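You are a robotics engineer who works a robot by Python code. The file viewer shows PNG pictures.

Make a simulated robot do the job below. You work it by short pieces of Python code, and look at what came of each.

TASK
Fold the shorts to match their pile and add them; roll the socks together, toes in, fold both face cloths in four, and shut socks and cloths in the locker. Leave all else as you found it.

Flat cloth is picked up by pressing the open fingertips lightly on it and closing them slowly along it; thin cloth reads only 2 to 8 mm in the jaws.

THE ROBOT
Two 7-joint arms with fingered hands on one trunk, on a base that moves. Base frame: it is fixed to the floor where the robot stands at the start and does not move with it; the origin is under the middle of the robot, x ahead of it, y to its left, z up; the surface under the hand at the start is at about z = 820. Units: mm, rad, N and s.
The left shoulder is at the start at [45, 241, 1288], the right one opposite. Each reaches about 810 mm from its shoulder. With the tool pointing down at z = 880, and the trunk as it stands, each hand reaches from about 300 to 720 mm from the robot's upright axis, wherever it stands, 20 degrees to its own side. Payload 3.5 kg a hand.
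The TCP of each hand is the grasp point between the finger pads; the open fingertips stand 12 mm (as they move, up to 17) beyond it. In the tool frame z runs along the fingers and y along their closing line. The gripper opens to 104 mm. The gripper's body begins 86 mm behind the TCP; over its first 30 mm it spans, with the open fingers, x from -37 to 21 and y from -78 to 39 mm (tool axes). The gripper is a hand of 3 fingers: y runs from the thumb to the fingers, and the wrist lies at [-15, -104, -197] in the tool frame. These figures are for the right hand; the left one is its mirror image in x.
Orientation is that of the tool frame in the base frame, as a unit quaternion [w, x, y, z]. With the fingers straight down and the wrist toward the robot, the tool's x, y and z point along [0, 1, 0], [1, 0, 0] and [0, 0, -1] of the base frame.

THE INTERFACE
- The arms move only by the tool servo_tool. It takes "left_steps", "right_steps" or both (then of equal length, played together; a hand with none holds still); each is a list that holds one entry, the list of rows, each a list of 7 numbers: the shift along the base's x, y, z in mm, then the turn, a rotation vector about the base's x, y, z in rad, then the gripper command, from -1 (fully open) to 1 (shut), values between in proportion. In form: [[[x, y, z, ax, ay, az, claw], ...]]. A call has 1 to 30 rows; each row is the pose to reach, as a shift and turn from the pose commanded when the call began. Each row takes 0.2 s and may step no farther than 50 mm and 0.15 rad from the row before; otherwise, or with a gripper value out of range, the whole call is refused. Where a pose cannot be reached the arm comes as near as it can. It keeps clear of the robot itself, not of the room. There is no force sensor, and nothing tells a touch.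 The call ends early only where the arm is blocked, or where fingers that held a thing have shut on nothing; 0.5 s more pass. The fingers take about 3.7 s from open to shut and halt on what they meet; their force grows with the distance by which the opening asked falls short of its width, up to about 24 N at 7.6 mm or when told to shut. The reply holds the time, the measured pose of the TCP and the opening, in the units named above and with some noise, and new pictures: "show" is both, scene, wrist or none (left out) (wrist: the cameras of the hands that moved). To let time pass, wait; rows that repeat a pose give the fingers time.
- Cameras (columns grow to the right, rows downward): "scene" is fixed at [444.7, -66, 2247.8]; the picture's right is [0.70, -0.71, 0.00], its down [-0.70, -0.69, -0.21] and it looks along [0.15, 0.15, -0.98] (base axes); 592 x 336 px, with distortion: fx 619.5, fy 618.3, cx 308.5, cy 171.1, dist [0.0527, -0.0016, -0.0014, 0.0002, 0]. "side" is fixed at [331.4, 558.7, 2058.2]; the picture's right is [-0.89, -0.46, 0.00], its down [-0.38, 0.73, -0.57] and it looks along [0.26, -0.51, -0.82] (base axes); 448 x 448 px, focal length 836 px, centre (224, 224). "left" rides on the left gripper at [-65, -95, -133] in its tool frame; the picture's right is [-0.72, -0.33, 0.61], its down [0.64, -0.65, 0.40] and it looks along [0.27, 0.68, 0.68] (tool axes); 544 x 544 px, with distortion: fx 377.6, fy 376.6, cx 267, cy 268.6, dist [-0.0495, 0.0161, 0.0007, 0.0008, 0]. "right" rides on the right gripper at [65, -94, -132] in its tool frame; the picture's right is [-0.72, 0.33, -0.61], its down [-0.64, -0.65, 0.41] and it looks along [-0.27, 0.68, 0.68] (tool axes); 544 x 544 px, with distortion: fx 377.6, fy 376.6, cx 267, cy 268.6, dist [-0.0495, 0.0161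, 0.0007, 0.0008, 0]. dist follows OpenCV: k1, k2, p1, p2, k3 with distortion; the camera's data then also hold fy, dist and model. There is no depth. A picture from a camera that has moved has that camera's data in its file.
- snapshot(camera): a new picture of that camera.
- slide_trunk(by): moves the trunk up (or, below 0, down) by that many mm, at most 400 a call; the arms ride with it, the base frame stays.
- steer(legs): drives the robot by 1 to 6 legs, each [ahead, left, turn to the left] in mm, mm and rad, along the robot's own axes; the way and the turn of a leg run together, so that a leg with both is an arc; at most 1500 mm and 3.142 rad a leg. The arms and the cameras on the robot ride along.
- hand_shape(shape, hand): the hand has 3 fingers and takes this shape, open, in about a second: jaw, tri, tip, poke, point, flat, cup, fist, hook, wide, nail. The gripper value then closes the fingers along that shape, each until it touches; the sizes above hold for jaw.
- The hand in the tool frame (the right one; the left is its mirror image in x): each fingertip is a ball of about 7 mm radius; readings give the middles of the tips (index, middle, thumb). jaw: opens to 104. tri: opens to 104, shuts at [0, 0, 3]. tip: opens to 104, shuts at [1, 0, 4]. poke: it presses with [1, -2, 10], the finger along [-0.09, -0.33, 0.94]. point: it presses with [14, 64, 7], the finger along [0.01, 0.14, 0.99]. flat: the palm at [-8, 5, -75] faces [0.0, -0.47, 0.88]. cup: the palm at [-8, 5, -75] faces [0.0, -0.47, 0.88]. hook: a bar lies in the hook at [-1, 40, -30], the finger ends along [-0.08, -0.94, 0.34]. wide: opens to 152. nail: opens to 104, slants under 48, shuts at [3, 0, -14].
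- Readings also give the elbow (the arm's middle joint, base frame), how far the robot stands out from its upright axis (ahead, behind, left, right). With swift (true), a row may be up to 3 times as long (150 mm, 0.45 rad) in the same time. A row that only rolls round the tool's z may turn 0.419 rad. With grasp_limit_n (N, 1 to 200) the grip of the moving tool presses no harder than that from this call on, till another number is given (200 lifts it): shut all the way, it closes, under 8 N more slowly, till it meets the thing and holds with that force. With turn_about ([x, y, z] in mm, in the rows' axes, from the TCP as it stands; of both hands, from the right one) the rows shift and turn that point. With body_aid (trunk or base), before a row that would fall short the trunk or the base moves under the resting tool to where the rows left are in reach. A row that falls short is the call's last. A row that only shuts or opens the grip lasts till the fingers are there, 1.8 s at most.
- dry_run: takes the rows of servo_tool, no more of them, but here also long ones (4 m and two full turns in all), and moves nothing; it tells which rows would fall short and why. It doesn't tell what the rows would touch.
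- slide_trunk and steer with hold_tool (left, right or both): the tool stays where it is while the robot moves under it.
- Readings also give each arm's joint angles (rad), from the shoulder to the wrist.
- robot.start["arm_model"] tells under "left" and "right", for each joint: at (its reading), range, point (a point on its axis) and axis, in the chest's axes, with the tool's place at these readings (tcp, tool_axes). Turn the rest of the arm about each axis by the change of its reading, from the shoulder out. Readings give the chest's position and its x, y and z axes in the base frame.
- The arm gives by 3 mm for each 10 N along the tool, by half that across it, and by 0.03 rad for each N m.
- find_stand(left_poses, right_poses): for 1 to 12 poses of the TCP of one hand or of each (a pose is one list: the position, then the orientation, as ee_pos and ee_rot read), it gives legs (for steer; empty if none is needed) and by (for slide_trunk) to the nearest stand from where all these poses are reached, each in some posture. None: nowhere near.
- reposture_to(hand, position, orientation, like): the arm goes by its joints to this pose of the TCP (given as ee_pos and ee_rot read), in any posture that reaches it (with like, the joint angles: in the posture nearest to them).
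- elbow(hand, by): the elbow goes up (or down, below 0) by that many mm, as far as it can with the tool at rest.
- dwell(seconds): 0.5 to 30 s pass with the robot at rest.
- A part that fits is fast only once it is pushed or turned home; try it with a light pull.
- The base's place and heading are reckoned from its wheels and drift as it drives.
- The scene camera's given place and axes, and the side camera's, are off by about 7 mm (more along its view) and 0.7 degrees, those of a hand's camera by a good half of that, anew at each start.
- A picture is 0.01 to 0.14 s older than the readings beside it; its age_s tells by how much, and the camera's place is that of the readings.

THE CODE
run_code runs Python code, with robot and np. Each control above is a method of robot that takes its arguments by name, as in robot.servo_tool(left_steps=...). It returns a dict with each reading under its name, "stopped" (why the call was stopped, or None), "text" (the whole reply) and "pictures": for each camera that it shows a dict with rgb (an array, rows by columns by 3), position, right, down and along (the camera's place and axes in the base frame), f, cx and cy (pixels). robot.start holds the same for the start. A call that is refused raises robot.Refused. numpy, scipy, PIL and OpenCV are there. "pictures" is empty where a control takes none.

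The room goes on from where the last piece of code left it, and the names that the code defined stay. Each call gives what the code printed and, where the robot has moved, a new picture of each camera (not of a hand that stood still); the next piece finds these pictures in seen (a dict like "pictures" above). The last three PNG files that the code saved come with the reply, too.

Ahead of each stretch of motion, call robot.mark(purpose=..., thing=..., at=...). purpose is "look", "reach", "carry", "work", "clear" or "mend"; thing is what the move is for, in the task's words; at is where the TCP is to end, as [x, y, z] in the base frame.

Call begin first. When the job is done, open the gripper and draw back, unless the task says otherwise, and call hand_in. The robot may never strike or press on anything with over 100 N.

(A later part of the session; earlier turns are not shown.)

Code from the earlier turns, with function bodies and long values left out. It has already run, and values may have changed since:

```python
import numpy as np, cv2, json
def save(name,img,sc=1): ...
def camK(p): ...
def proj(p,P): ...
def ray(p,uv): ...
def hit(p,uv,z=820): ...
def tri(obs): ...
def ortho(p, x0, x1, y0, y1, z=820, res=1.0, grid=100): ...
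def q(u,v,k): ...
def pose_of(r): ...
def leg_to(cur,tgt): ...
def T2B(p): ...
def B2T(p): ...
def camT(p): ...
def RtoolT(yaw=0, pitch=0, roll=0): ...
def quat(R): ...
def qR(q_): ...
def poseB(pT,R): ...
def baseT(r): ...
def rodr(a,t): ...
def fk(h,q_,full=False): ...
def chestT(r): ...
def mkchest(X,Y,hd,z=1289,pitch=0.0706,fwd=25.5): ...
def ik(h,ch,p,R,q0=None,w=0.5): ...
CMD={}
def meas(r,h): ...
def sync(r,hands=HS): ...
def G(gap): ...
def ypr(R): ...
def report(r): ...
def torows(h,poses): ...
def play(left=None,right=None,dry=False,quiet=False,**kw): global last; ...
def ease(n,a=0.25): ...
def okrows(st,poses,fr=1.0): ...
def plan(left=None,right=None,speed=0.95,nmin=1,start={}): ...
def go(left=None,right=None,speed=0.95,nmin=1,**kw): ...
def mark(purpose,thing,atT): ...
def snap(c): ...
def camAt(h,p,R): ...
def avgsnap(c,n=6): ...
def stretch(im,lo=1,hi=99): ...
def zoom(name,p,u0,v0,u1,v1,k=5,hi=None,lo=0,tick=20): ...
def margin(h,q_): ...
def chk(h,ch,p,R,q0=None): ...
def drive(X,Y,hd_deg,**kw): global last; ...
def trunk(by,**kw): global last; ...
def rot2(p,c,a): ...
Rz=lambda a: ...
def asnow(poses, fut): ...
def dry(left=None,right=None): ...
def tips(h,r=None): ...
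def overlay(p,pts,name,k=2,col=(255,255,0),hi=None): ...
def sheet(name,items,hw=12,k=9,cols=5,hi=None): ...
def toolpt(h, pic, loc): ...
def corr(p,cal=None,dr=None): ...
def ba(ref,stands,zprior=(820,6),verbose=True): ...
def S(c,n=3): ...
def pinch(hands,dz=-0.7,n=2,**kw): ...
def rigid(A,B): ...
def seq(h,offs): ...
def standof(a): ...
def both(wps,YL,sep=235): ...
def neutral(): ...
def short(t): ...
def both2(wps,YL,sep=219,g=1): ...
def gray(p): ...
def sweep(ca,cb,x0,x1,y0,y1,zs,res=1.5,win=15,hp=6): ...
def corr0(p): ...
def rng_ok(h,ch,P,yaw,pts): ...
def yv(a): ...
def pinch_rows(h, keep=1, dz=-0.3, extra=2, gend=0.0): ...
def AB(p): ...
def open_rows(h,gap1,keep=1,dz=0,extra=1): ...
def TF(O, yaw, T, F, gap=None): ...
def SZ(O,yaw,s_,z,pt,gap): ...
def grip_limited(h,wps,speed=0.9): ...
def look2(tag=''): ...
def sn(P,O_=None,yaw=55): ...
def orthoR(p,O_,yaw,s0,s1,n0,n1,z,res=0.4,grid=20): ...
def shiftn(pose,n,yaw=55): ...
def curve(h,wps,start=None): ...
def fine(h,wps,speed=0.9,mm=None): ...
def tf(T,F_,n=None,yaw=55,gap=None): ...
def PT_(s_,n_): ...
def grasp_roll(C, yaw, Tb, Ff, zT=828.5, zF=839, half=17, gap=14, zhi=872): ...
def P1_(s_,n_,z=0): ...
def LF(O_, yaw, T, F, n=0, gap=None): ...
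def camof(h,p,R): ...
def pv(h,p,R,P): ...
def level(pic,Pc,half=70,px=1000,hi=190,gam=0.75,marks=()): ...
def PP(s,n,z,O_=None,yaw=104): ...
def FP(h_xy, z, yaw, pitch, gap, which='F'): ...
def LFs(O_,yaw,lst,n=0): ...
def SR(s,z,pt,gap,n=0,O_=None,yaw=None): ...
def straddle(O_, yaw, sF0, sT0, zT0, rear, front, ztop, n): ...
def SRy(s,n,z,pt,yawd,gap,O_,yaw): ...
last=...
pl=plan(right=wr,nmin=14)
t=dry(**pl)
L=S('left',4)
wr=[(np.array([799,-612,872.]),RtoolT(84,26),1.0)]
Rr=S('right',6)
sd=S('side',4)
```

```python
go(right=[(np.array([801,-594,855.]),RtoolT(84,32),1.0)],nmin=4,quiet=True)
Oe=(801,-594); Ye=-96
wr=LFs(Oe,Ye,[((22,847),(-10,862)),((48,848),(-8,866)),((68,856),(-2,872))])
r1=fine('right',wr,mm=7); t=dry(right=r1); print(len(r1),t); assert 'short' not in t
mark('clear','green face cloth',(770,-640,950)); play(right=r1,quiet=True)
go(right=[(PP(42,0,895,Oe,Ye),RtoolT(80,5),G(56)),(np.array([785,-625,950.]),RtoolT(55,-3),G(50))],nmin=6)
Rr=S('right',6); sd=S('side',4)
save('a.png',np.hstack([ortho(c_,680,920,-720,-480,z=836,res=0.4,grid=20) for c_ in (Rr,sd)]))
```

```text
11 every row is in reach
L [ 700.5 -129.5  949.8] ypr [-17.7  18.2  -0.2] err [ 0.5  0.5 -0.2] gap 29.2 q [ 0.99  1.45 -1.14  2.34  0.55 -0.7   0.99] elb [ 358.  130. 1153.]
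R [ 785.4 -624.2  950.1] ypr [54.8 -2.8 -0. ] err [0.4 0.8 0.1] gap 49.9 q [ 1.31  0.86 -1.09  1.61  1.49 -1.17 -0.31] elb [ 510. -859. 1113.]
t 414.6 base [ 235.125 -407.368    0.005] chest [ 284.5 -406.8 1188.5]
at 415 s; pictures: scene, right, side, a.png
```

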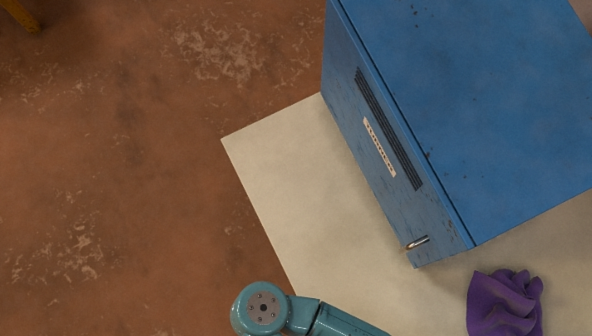

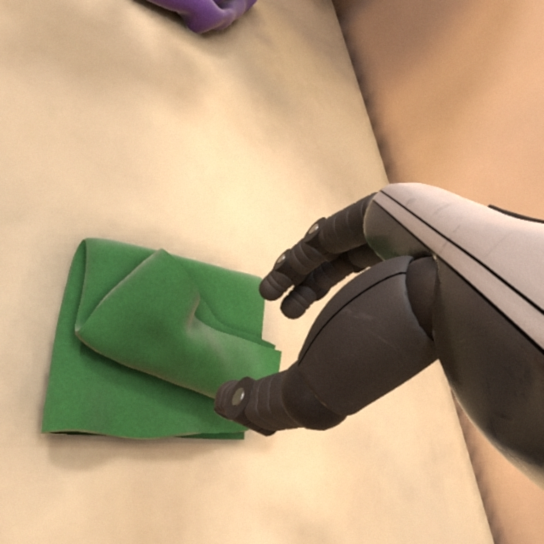

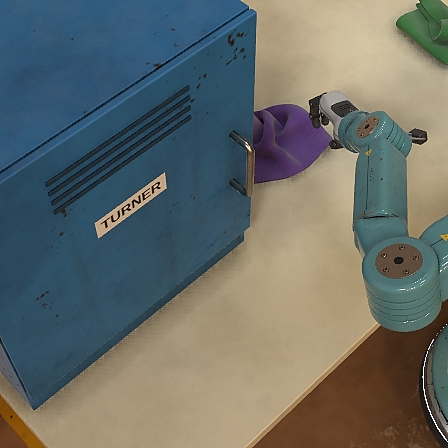

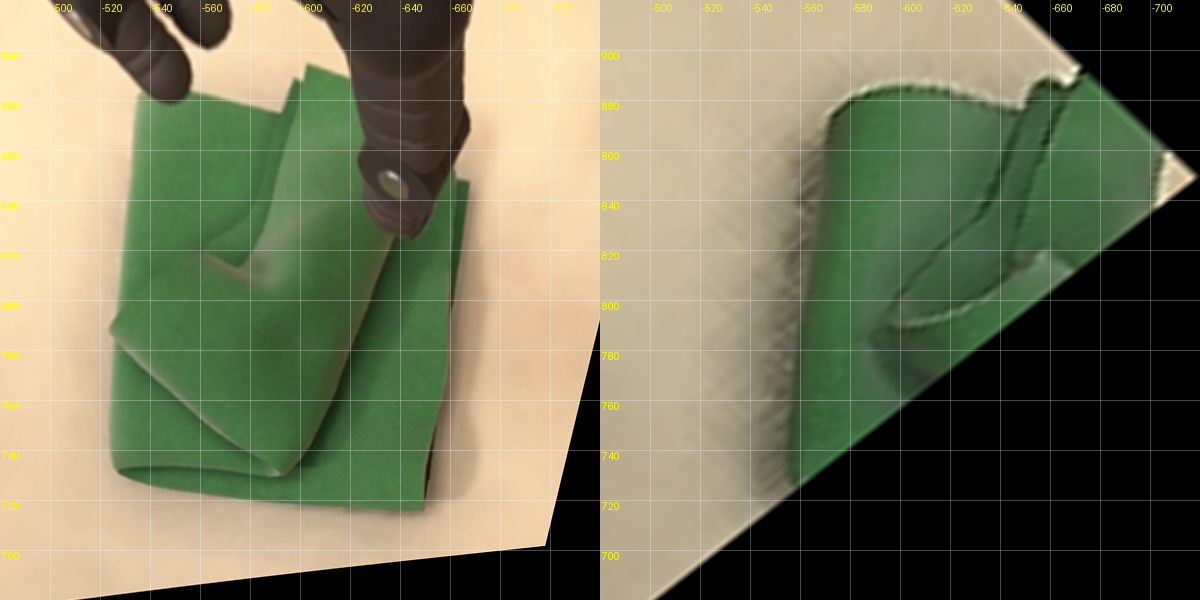

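```python
wr=[FP((815,-545),915,78,-25,56),FP((822,-528),885,82,-33,60),FP((820,-550),863,82,-35,62),FP((812,-580),853,80,-35,64),FP((796,-615),850,78,-35,64),FP((787,-655),852,78,-35,64),FP((784,-684),868,78,-30,64)]
pl=plan(right=wr[:2],nmin=6); t=dry(**pl); print(t); assert 'short' not in t
mark('mend','green face cloth',wr[-1][0]); play(**pl,quiet=True)
r1=fine('right',wr[2:],mm=14); t=dry(right=r1); print(len(r1),t); assert 'short' not in t
play(right=r1,quiet=True)
go(right=[(np.array([765,-700,925.]),RtoolT(65,-15),G(56)),(np.array([745,-660,960.]),RtoolT(45,-3),G(44))],nmin=5)
Rr=S('right',6); sd=S('side',4)
save('a.png',np.hstack([ortho(c_,680,920,-720,-480,z=836,res=0.4,grid=20) for c_ in (Rr,sd)]))
save('b.png',level(Rr,(790,-595,835),half=120))
```

```text
every row is in reach
15 every row is in reach
L [ 700.5 -129.4  949.8] ypr [-17.7  18.2  -0.2] err [ 0.5  0.6 -0.2] gap 29.2 q [ 0.99  1.45 -1.14  2.34  0.55 -0.7   0.99] elb [ 358.  130. 1153.]
R [ 745.4 -659.7  960.2] ypr [44.5 -3.1 -0.2] err [0.4 0.3 0.2] gap 42.9 q [ 1.31  1.07 -1.13  1.85  1.44 -1.11 -0.05] elb [ 464. -899. 1131.]
t 421.8 base [ 235.125 -407.368    0.005] chest [ 284.5 -406.8 1188.6]
at 422 s; pictures: scene, right, side, a.png, b.png
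```

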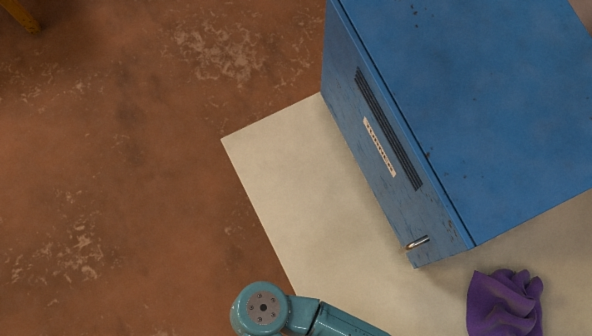

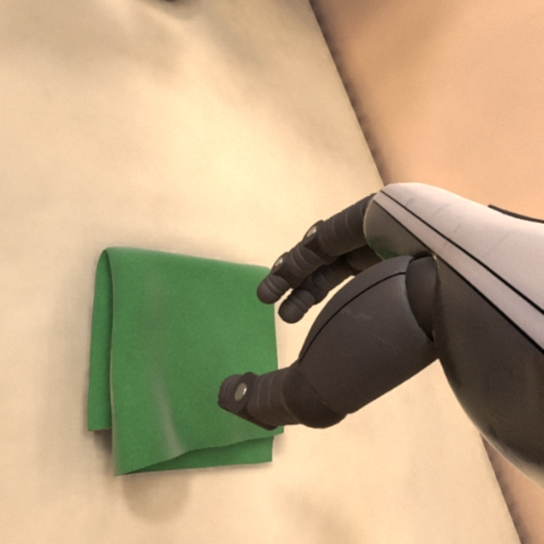

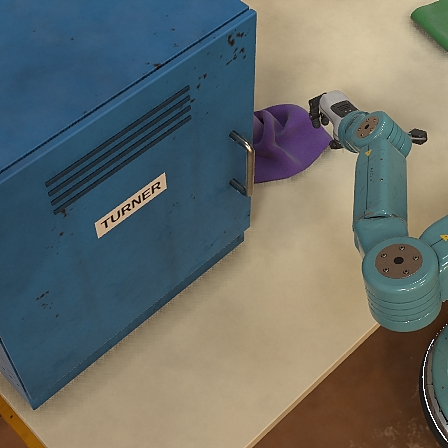

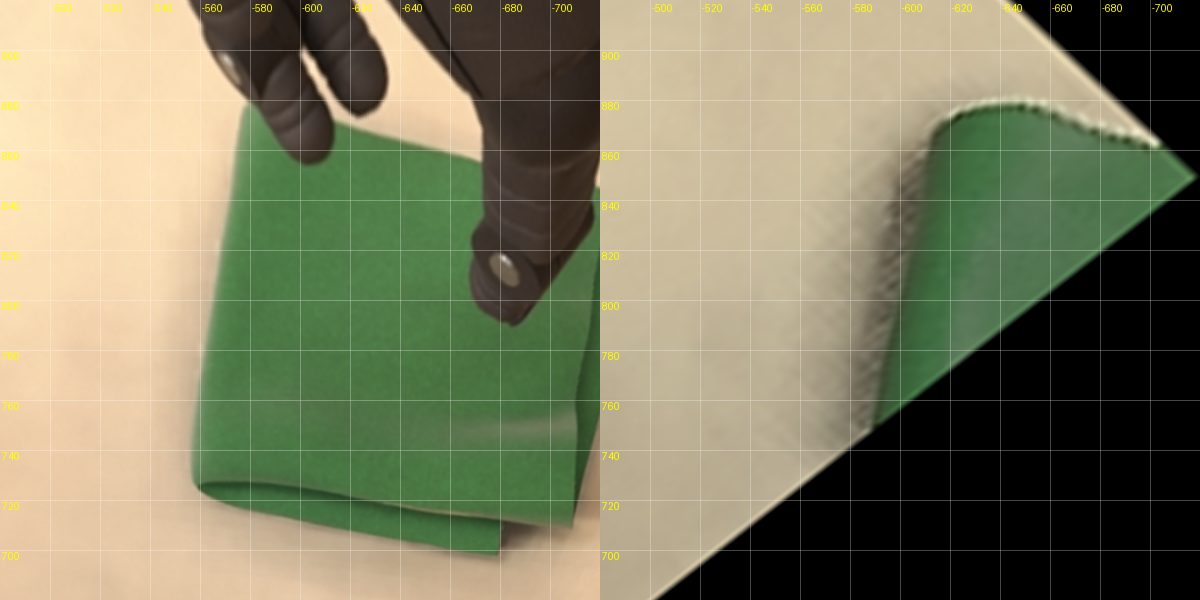

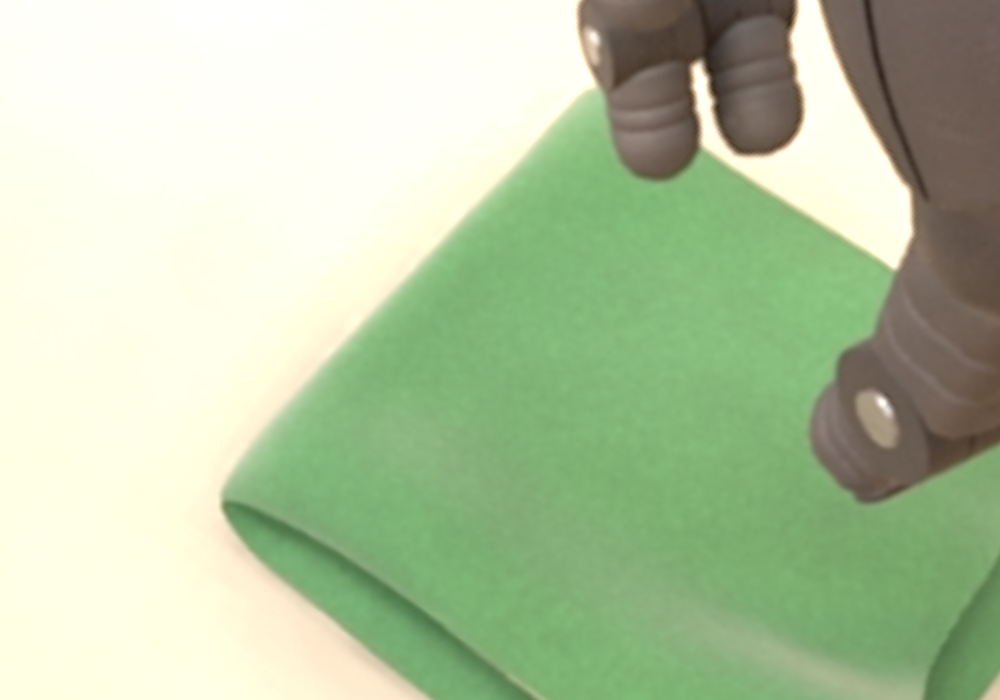

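```python
save('a.png',ortho(Rr,670,900,-780,-540,z=835,res=0.3,grid=20)); zoom('b.png',Rr,70,380,310,500,k=5,hi=200)
```

```text
at 422 s; pictures: a.png, b.png
```

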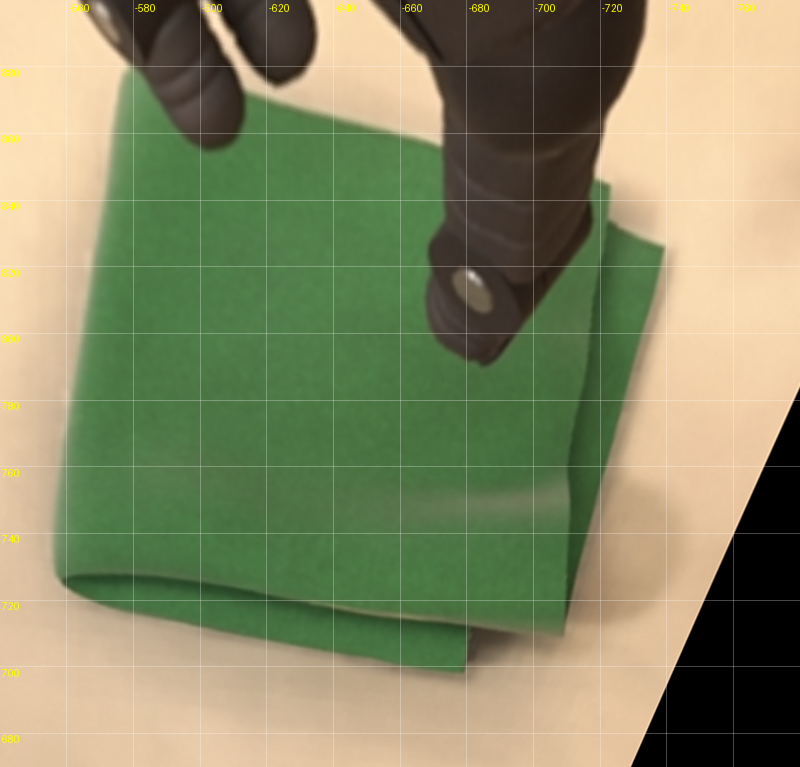

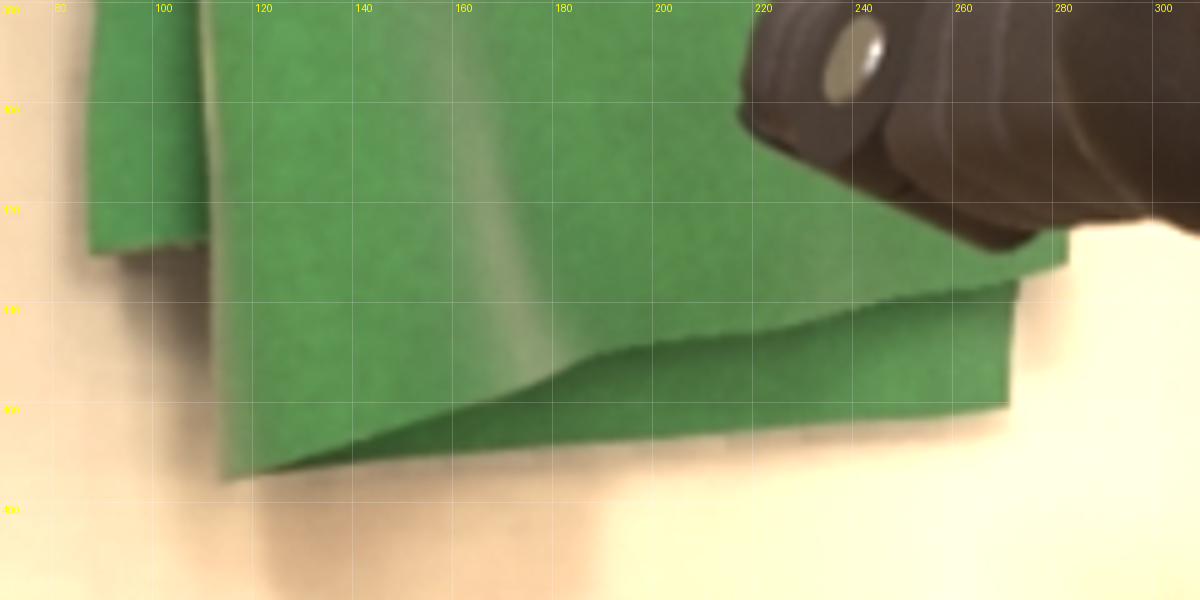

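```python
wr=[FP((728,-735),890,70,25,50,'T'),FP((727,-738),840,81,40,50,'T'),FP((728,-732),829.5,81,40,50,'T')]
pl=plan(right=wr,nmin=8); t=dry(**pl); print(len(pl['right']),t); assert 'short' not in t
mark('mend','green face cloth',wr[-1][0]); play(**pl,quiet=True)
r1=fine('right',[FP((733,-699),829.5,81,40,48,'T')],mm=8); play(right=r1)
Rr=S('right',3); a1=level(Rr,(735,-695,838),half=70,px=700)
save('a.png',a1)
```

```text
9 every row is in reach
L [ 700.5 -129.5  949.9] ypr [-17.7  18.2  -0.2] err [ 0.5  0.5 -0.1] gap 29.2 q [ 0.99  1.45 -1.14  2.34  0.55 -0.7   0.99] elb [ 358.  130. 1153.]
R [ 736.6 -675.8  852.1] ypr [81.1 39.8  0.1] err [0.  0.8 0.2] gap 48.0 q [ 0.8   0.83 -0.78  0.99  2.45 -1.37 -1.81] elb [ 456. -856. 1025.]
t 425.5 base [ 235.125 -407.368    0.005] chest [ 284.3 -406.9 1188.8]
at 426 s; pictures: scene, right, side, a.png
```

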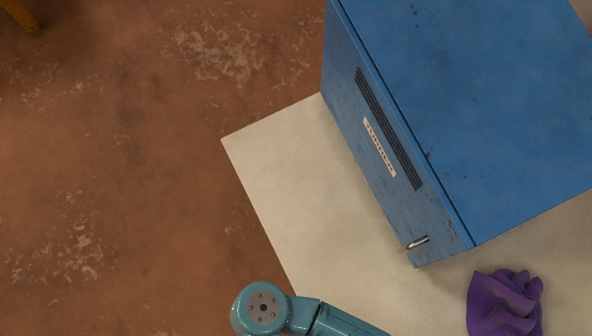

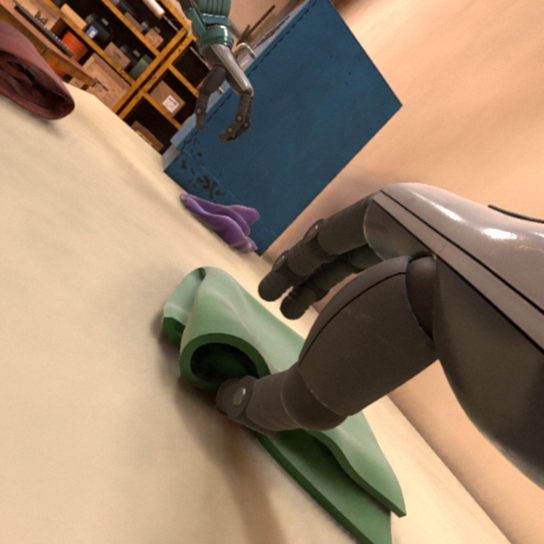

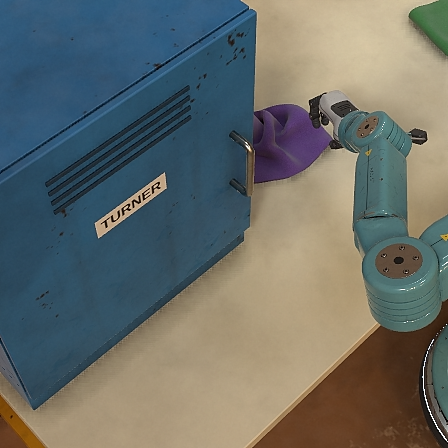

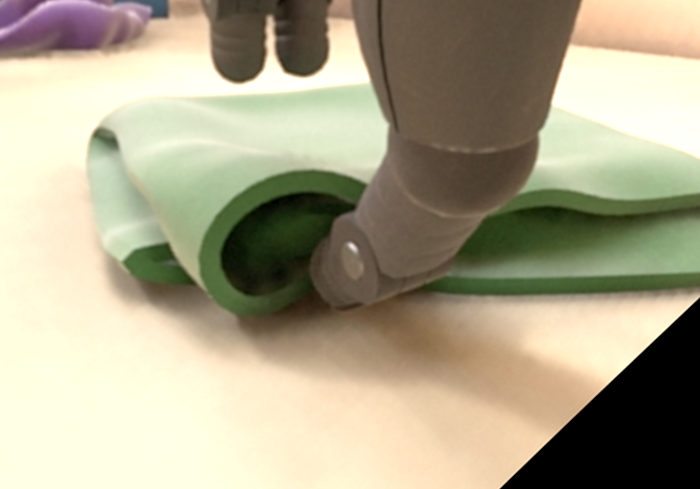

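```python
Rr=S('right',8); sd=S('side',6)
zoom('a.png',Rr,140,250,420,544,k=3.4,hi=200)
for nm,uv,z in [('bottom near corner base',(172,340),822),('top near corner base',(197,389),824),('layer3 edge',(270,452),822),('layer3 edge far',(355,538),822),('layer4 far corner',(404,515),842),('fold near',(205,268),848)]: print(nm,np.round(hit(Rr,uv,z)))
save('b.png',ortho(sd,680,920,-720,-480,z=836,res=0.4,grid=20))
```

```text
bottom near corner base [ 712. -656.  822.]
top near corner base [ 723. -689.  824.]
layer3 edge [ 765. -700.  822.]
layer3 edge far [ 808. -726.  822.]
layer4 far corner [ 821. -726.  842.]
fold near [ 718. -598.  848.]
at 426 s; pictures: a.png, b.png
```

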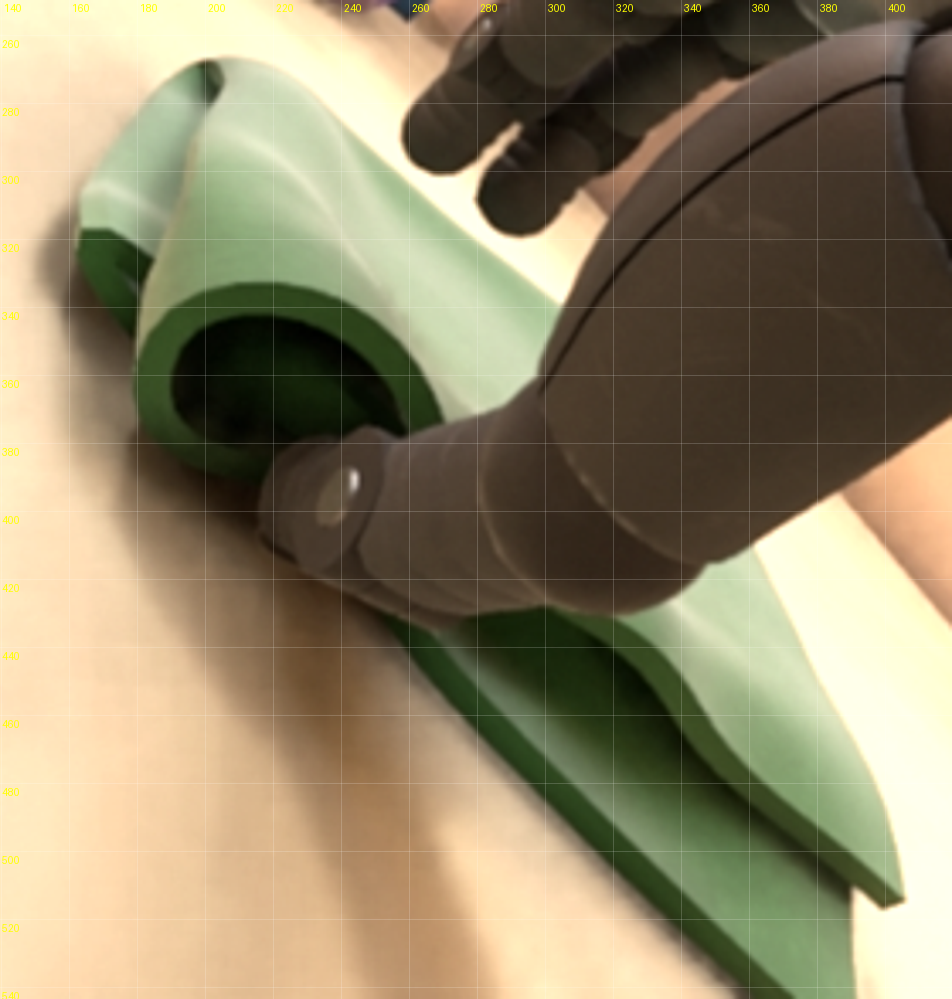

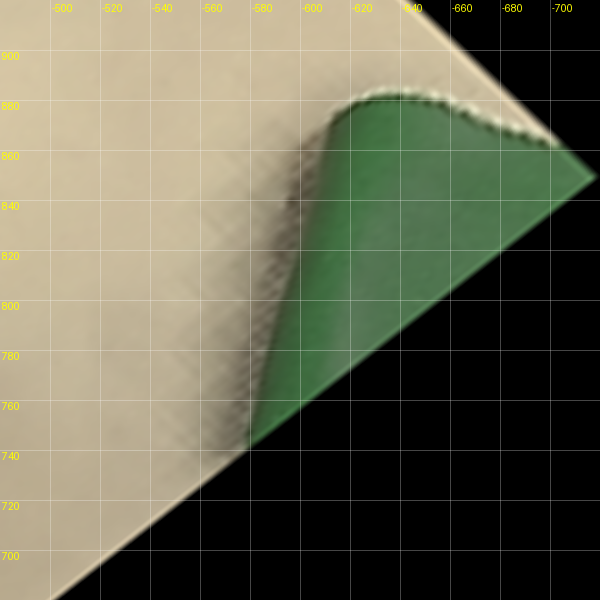

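```python
r1=fine('right',[FP((729,-702),835,81,40,48,'T'),FP((729,-692),836.5,81,40,46,'T'),FP((731,-679),837,81,40,42,'T')],mm=6)
mark('mend','green face cloth',r1[-1][0]); play(right=r1,quiet=True)
Rr=S('right',3); a1=level(Rr,(735,-680,838),half=70,px=700)
r1=fine('right',[FP((731,-679),841,81,42,20,'T'),FP((731,-679),845,81,42,0,'T')],mm=6); r1+=[r1[-1]]; play(right=r1)
p,R,g=CMD['right']
go(right=[(p+[0,6,22],RtoolT(81,38),1.0),(p+[0,32,38],RtoolT(81,30),1.0)],nmin=6)
Rr=S('right',5); a2=level(Rr,(765,-670,845),half=100,px=700)
save('a.png',np.hstack([a1,a2])); save('b.png',ortho(Rr,660,900,-760,-520,z=826,res=0.35,grid=20))
```

```text
L [ 700.5 -129.4  949.9] ypr [-17.7  18.2  -0.2] err [ 0.5  0.6 -0.1] gap 29.2 q [ 0.99  1.45 -1.14  2.34  0.55 -0.7   0.99] elb [ 358.  130. 1153.]
R [ 731.6 -674.   852.3] ypr [81.  41.9  0. ] err [-0.   1.   0.1] gap 0.0 q [ 0.77  0.82 -0.74  0.99  2.47 -1.39 -1.82] elb [ 451. -854. 1020.]
t 429.8 base [ 235.125 -407.368    0.005] chest [ 284.3 -406.9 1188.8]
L [ 700.5 -129.4  949.9] ypr [-17.7  18.2  -0.2] err [ 0.5  0.6 -0.1] gap 29.2 q [ 0.99  1.45 -1.13  2.34  0.55 -0.7   0.99] elb [ 358.  130. 1153.]
R [ 732.  -642.1  890.5] ypr [81.1 30.1  0. ] err [0.3 0.9 0.3] gap 0.0 q [ 0.86  0.96 -0.85  1.37  2.32 -1.13 -1.51] elb [ 445. -881. 1053.]
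t 431.4 base [ 235.125 -407.368    0.005] chest [ 284.6 -406.9 1188. ]
at 432 s; pictures: scene, right, side, a.png, b.png
```

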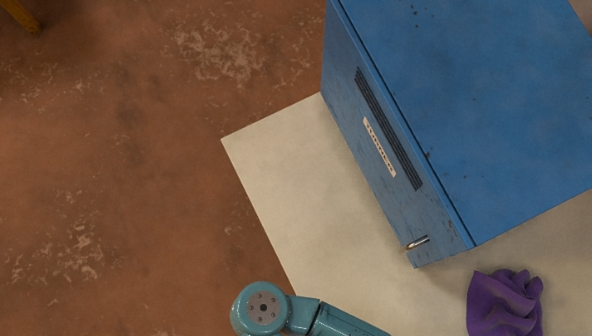

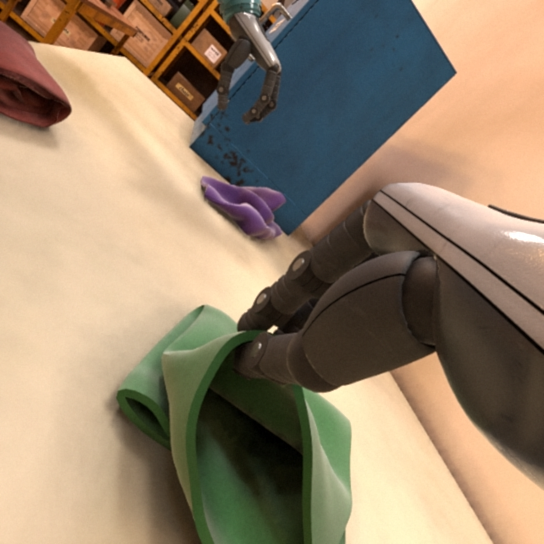

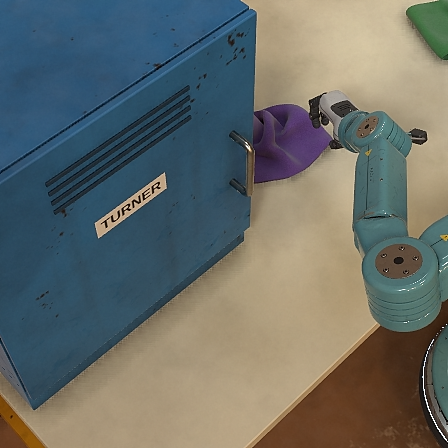

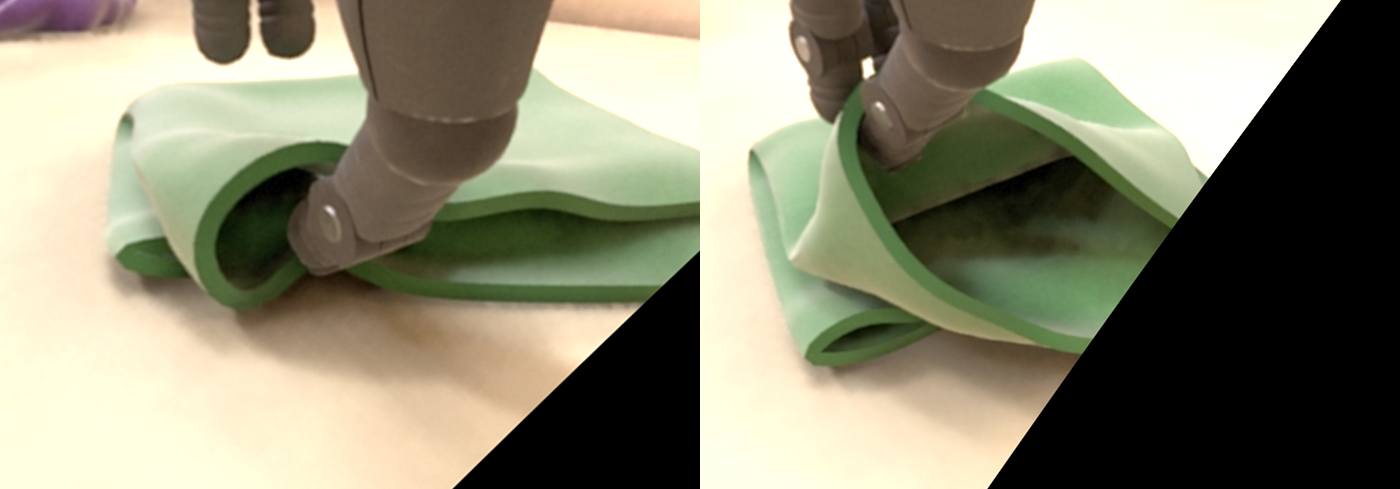

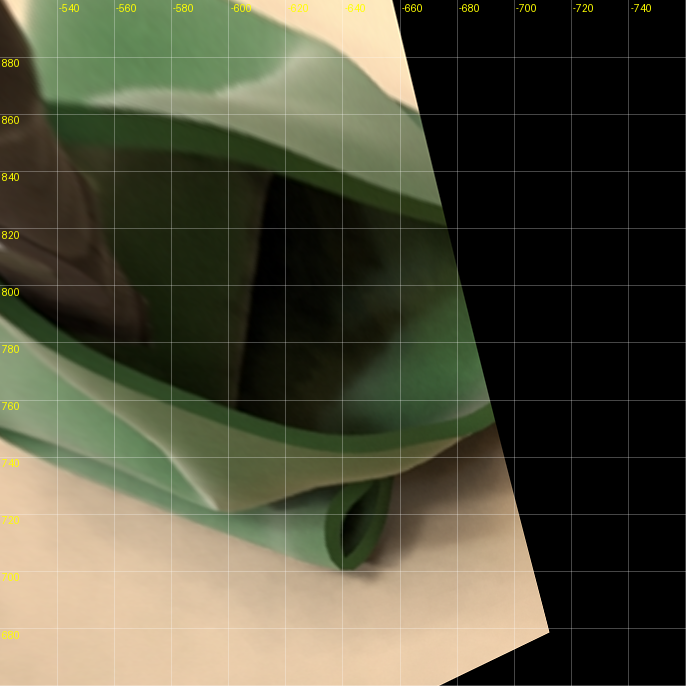

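```python
mark('mend','green face cloth',(731,-672,850))
go(right=[(np.array([731,-662,868.]),RtoolT(81,36),1.0),(np.array([730,-672,849.]),RtoolT(81,38),1.0)],nmin=6,quiet=True)
wr=[FP((730,-680),840,81,36,14,'T'),FP((728,-700),841,81,32,22,'T'),FP((726,-722),852,78,24,26,'T')]
play(right=fine('right',wr,mm=9),quiet=True)
go(right=[(np.array([735,-708,900.]),RtoolT(45,10),G(30)),(np.array([765,-700,915.]),RtoolT(-5,0),G(30))],nmin=6)
Rr=S('right',6); save('b.png',ortho(Rr,660,900,-780,-520,z=832,res=0.3,grid=20))
```

```text
L [ 700.4 -129.5  949.9] ypr [-17.7  18.2  -0.2] err [ 0.4  0.5 -0.1] gap 29.2 q [ 0.98  1.45 -1.14  2.34  0.55 -0.7   0.99] elb [ 358.  130. 1154.]
R [ 765.3 -699.7  915.4] ypr [-5.1 -0.1 -0.1] err [0.3 0.3 0.4] gap 30.0 q [ 1.09  1.04 -1.05  1.97  0.76 -1.28  0.99] elb [ 455. -895. 1097.]
t 439.4 base [ 235.125 -407.368    0.005] chest [ 284.1 -406.9 1189.4]
at 439 s; pictures: scene, right, side, b.png
```

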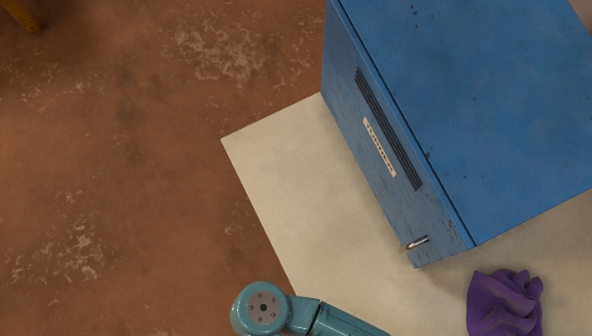

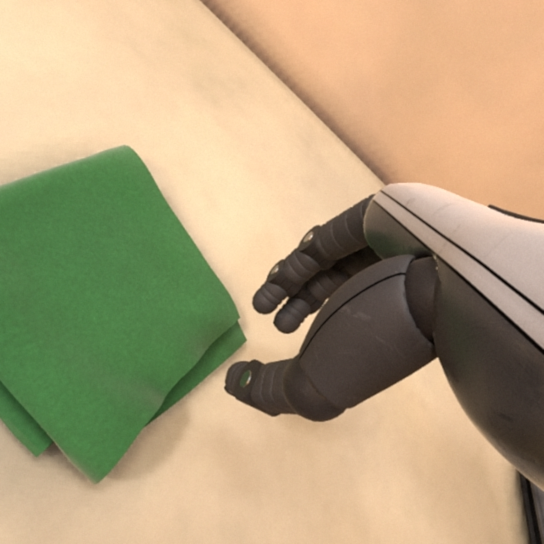

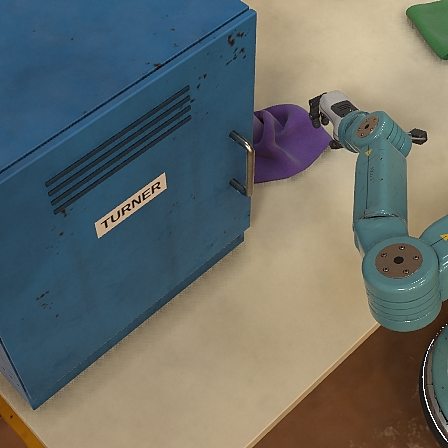

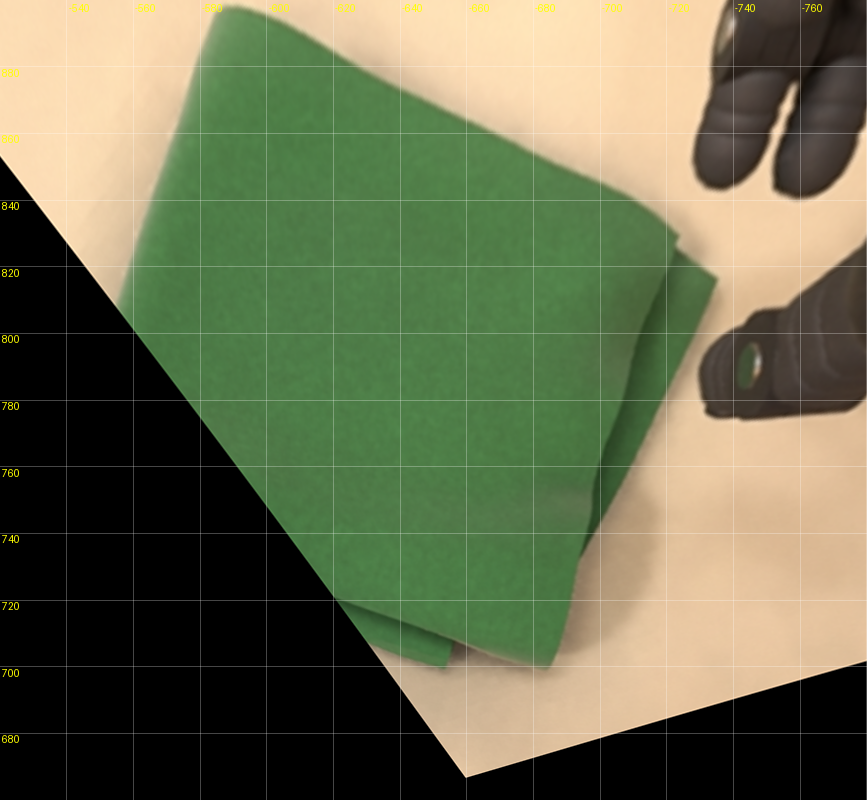

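```python
pg=(np.array([766,-694.5,834.]),RtoolT(-21,1),G(32))
pl=plan(right=[(pg[0]+[0,-1,30],pg[1],G(32)),pg],nmin=6); t=dry(**pl); print(t); assert 'short' not in t
mark('mend','green face cloth',pg[0]); play(**pl)
play(right=pinch_rows('right',keep=0,dz=0.3,extra=2)); print(last['right_fingertips'])
p,R,g=CMD['right']; ax=yv(69)
go(right=[(p+ax*2+[0,0,14],RtoolT(-21,1,5),1.0),(p+ax*22+[0,0,38],RtoolT(-21,1,22),1.0)],nmin=7)
Rr=S('right',5); save('b.png',ortho(Rr,660,900,-780,-520,z=828,res=0.3,grid=20))
```

```text
every row is in reach
L [ 700.1 -129.3  950. ] ypr [-17.7  18.2  -0.2] err [0.1 0.7 0. ] gap 29.2 q [ 0.99  1.45 -1.14  2.34  0.55 -0.7   0.99] elb [ 358.  130. 1153.]
R [ 767.2 -694.   837.5] ypr [-21.    1.1   0.1] err [1.2 0.5 3.5] gap 32.0 q [ 0.97  0.91 -1.14  1.88  0.46 -1.35  1.34] elb [ 466. -869. 1056.]
t 441.2 base [ 235.125 -407.368    0.005] chest [ 283.7 -406.7 1188.9]
L [ 700.1 -129.   949.9] ypr [-17.7  18.1  -0.3] err [ 0.1  1.  -0.1] gap 29.2 q [ 0.99  1.45 -1.14  2.34  0.55 -0.7   0.99] elb [ 358.  130. 1153.]
R [ 768.  -692.6  838.2] ypr [-20.9   1.3   0.1] err [2.  1.9 3.9] gap 5.1 q [ 0.97  0.91 -1.14  1.88  0.46 -1.35  1.34] elb [ 466. -868. 1055.]
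t 443.3 base [ 235.125 -407.368    0.005] chest [ 284.  -406.5 1188.8]
[[1.4, 10.6, 4.0], [-10.6, 3.5, 2.0], [0.2, -4.7, 1.9]]
L [ 700.4 -129.4  950. ] ypr [-17.7  18.2  -0.2] err [0.4 0.6 0. ] gap 29.2 q [ 0.99  1.45 -1.14  2.34  0.55 -0.7   0.99] elb [ 358.  130. 1153.]
R [ 774.  -673.3  872.2] ypr [-21.1   0.8  22. ] err [ 0.1  0.7 -0.1] gap 1.6 q [ 0.86  1.05 -0.99  1.96  0.59 -1.    1.46] elb [ 430. -897. 1068.]
t 445.3 base [ 235.125 -407.368    0.005] chest [ 284.3 -406.9 1188.7]
at 445 s; pictures: scene, right, side, b.png
```

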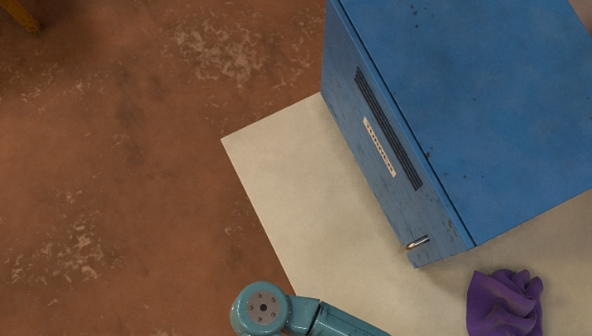

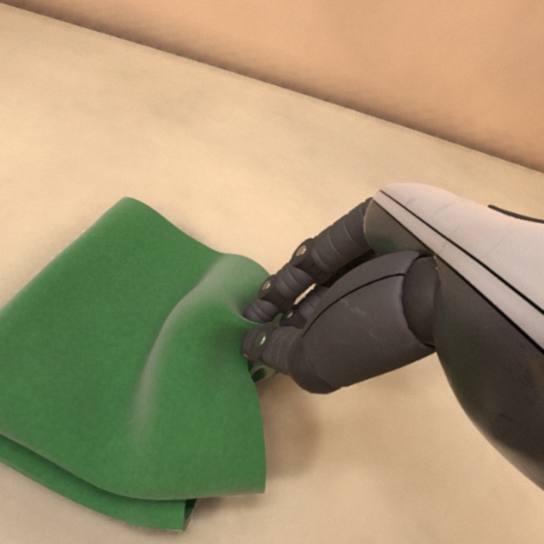

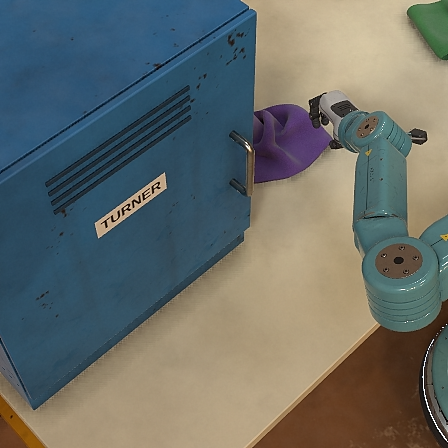

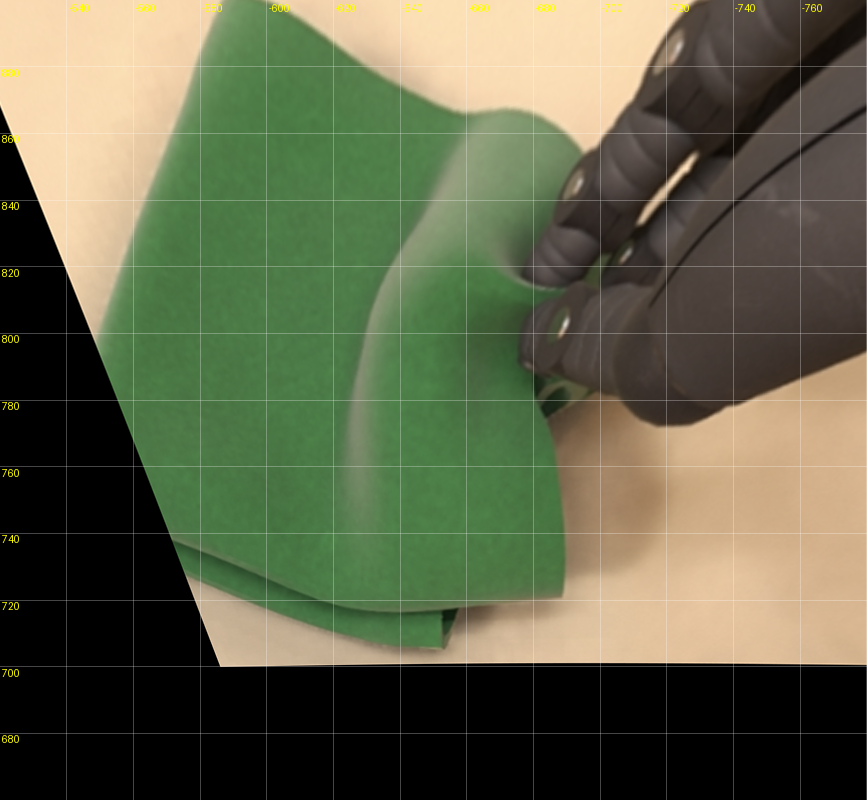

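```python
Rr=S('right',10); zoom('a.png',Rr,120,280,340,544,k=4,hi=170)
sd=S('side',6); save('b.png',ortho(sd,680,920,-720,-480,z=836,res=0.4,grid=20))
```

```text
at 445 s; pictures: a.png, b.png
```

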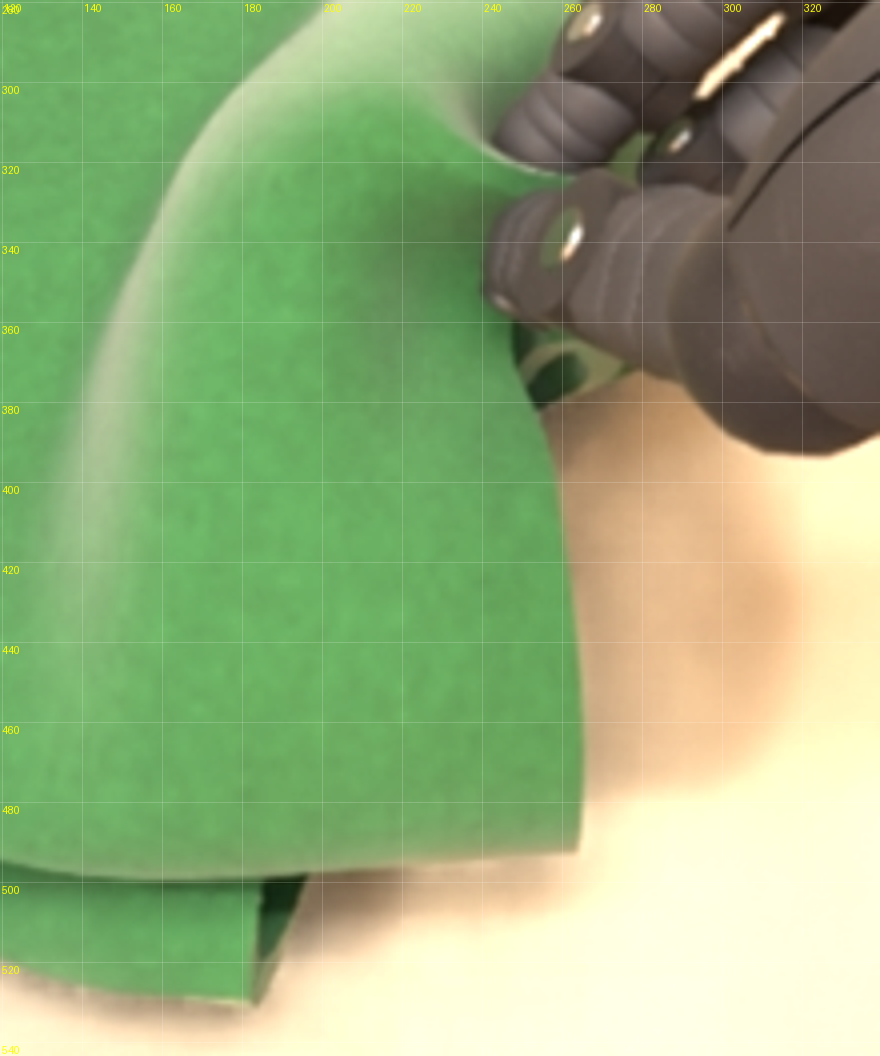

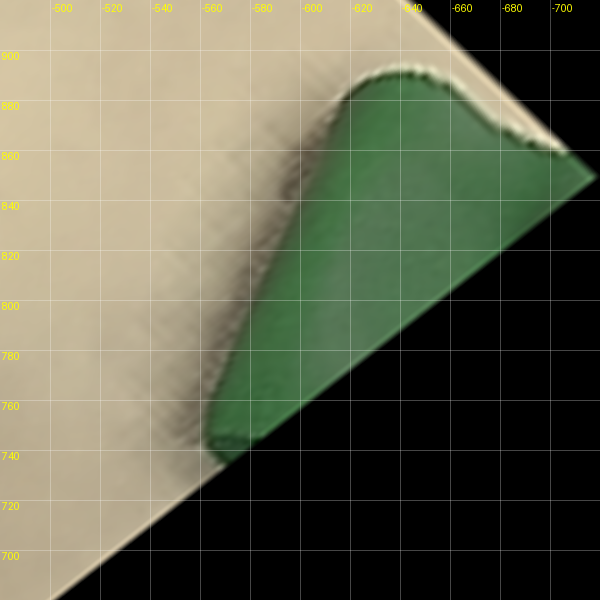

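```python
P0=np.array([767.5,-693.5,837.]); 
def gp(a,h,roll,lat=0): return (P0+ax*a+yv(-21)*lat+[0,0,h],RtoolT(-21,1,roll),1.0)
wr=[gp(45,72,-8,-3),gp(92,100,-35,-7)]
pl=plan(right=wr,nmin=8); t=dry(**pl); print(len(pl['right']),t); assert 'short' not in t
mark('mend','green face cloth',gp(28,12,-10)[0]); play(**pl,quiet=True)
Ra=S('right',3); sa=S('side',3)
wr=[gp(70,62,-35,-9),gp(42,36,-25,-9)]
pl=plan(right=wr,nmin=7); play(**pl)
Rr=S('right',5); sd=S('side',3)
save('a.png',np.hstack([Ra['rgb'],cv2.resize(ortho(sa,680,920,-720,-480,z=836,res=0.4,grid=20),(544,544)),cv2.resize(ortho(sd,680,920,-720,-480,z=836,res=0.4,grid=20),(544,544))]))
save('b.png',ortho(Rr,660,900,-780,-520,z=828,res=0.3,grid=20))
```

```text
9 every row is in reach
L [ 700.5 -129.4  949.9] ypr [-17.7  18.2  -0.2] err [ 0.5  0.6 -0.1] gap 29.2 q [ 0.98  1.45 -1.14  2.34  0.55 -0.7   0.99] elb [ 358.  130. 1154.]
R [ 774.1 -650.4  873.1] ypr [-21.3   1.1 -24.8] err [-0.   0.6  0.1] gap 1.2 q [ 1.29  0.56 -1.43  1.7   0.48 -1.82  1.26] elb [ 552. -784. 1079.]
t 449.7 base [ 235.125 -407.368    0.005] chest [ 284.1 -406.9 1189.5]
at 450 s; pictures: scene, right, side, a.png, b.png
```

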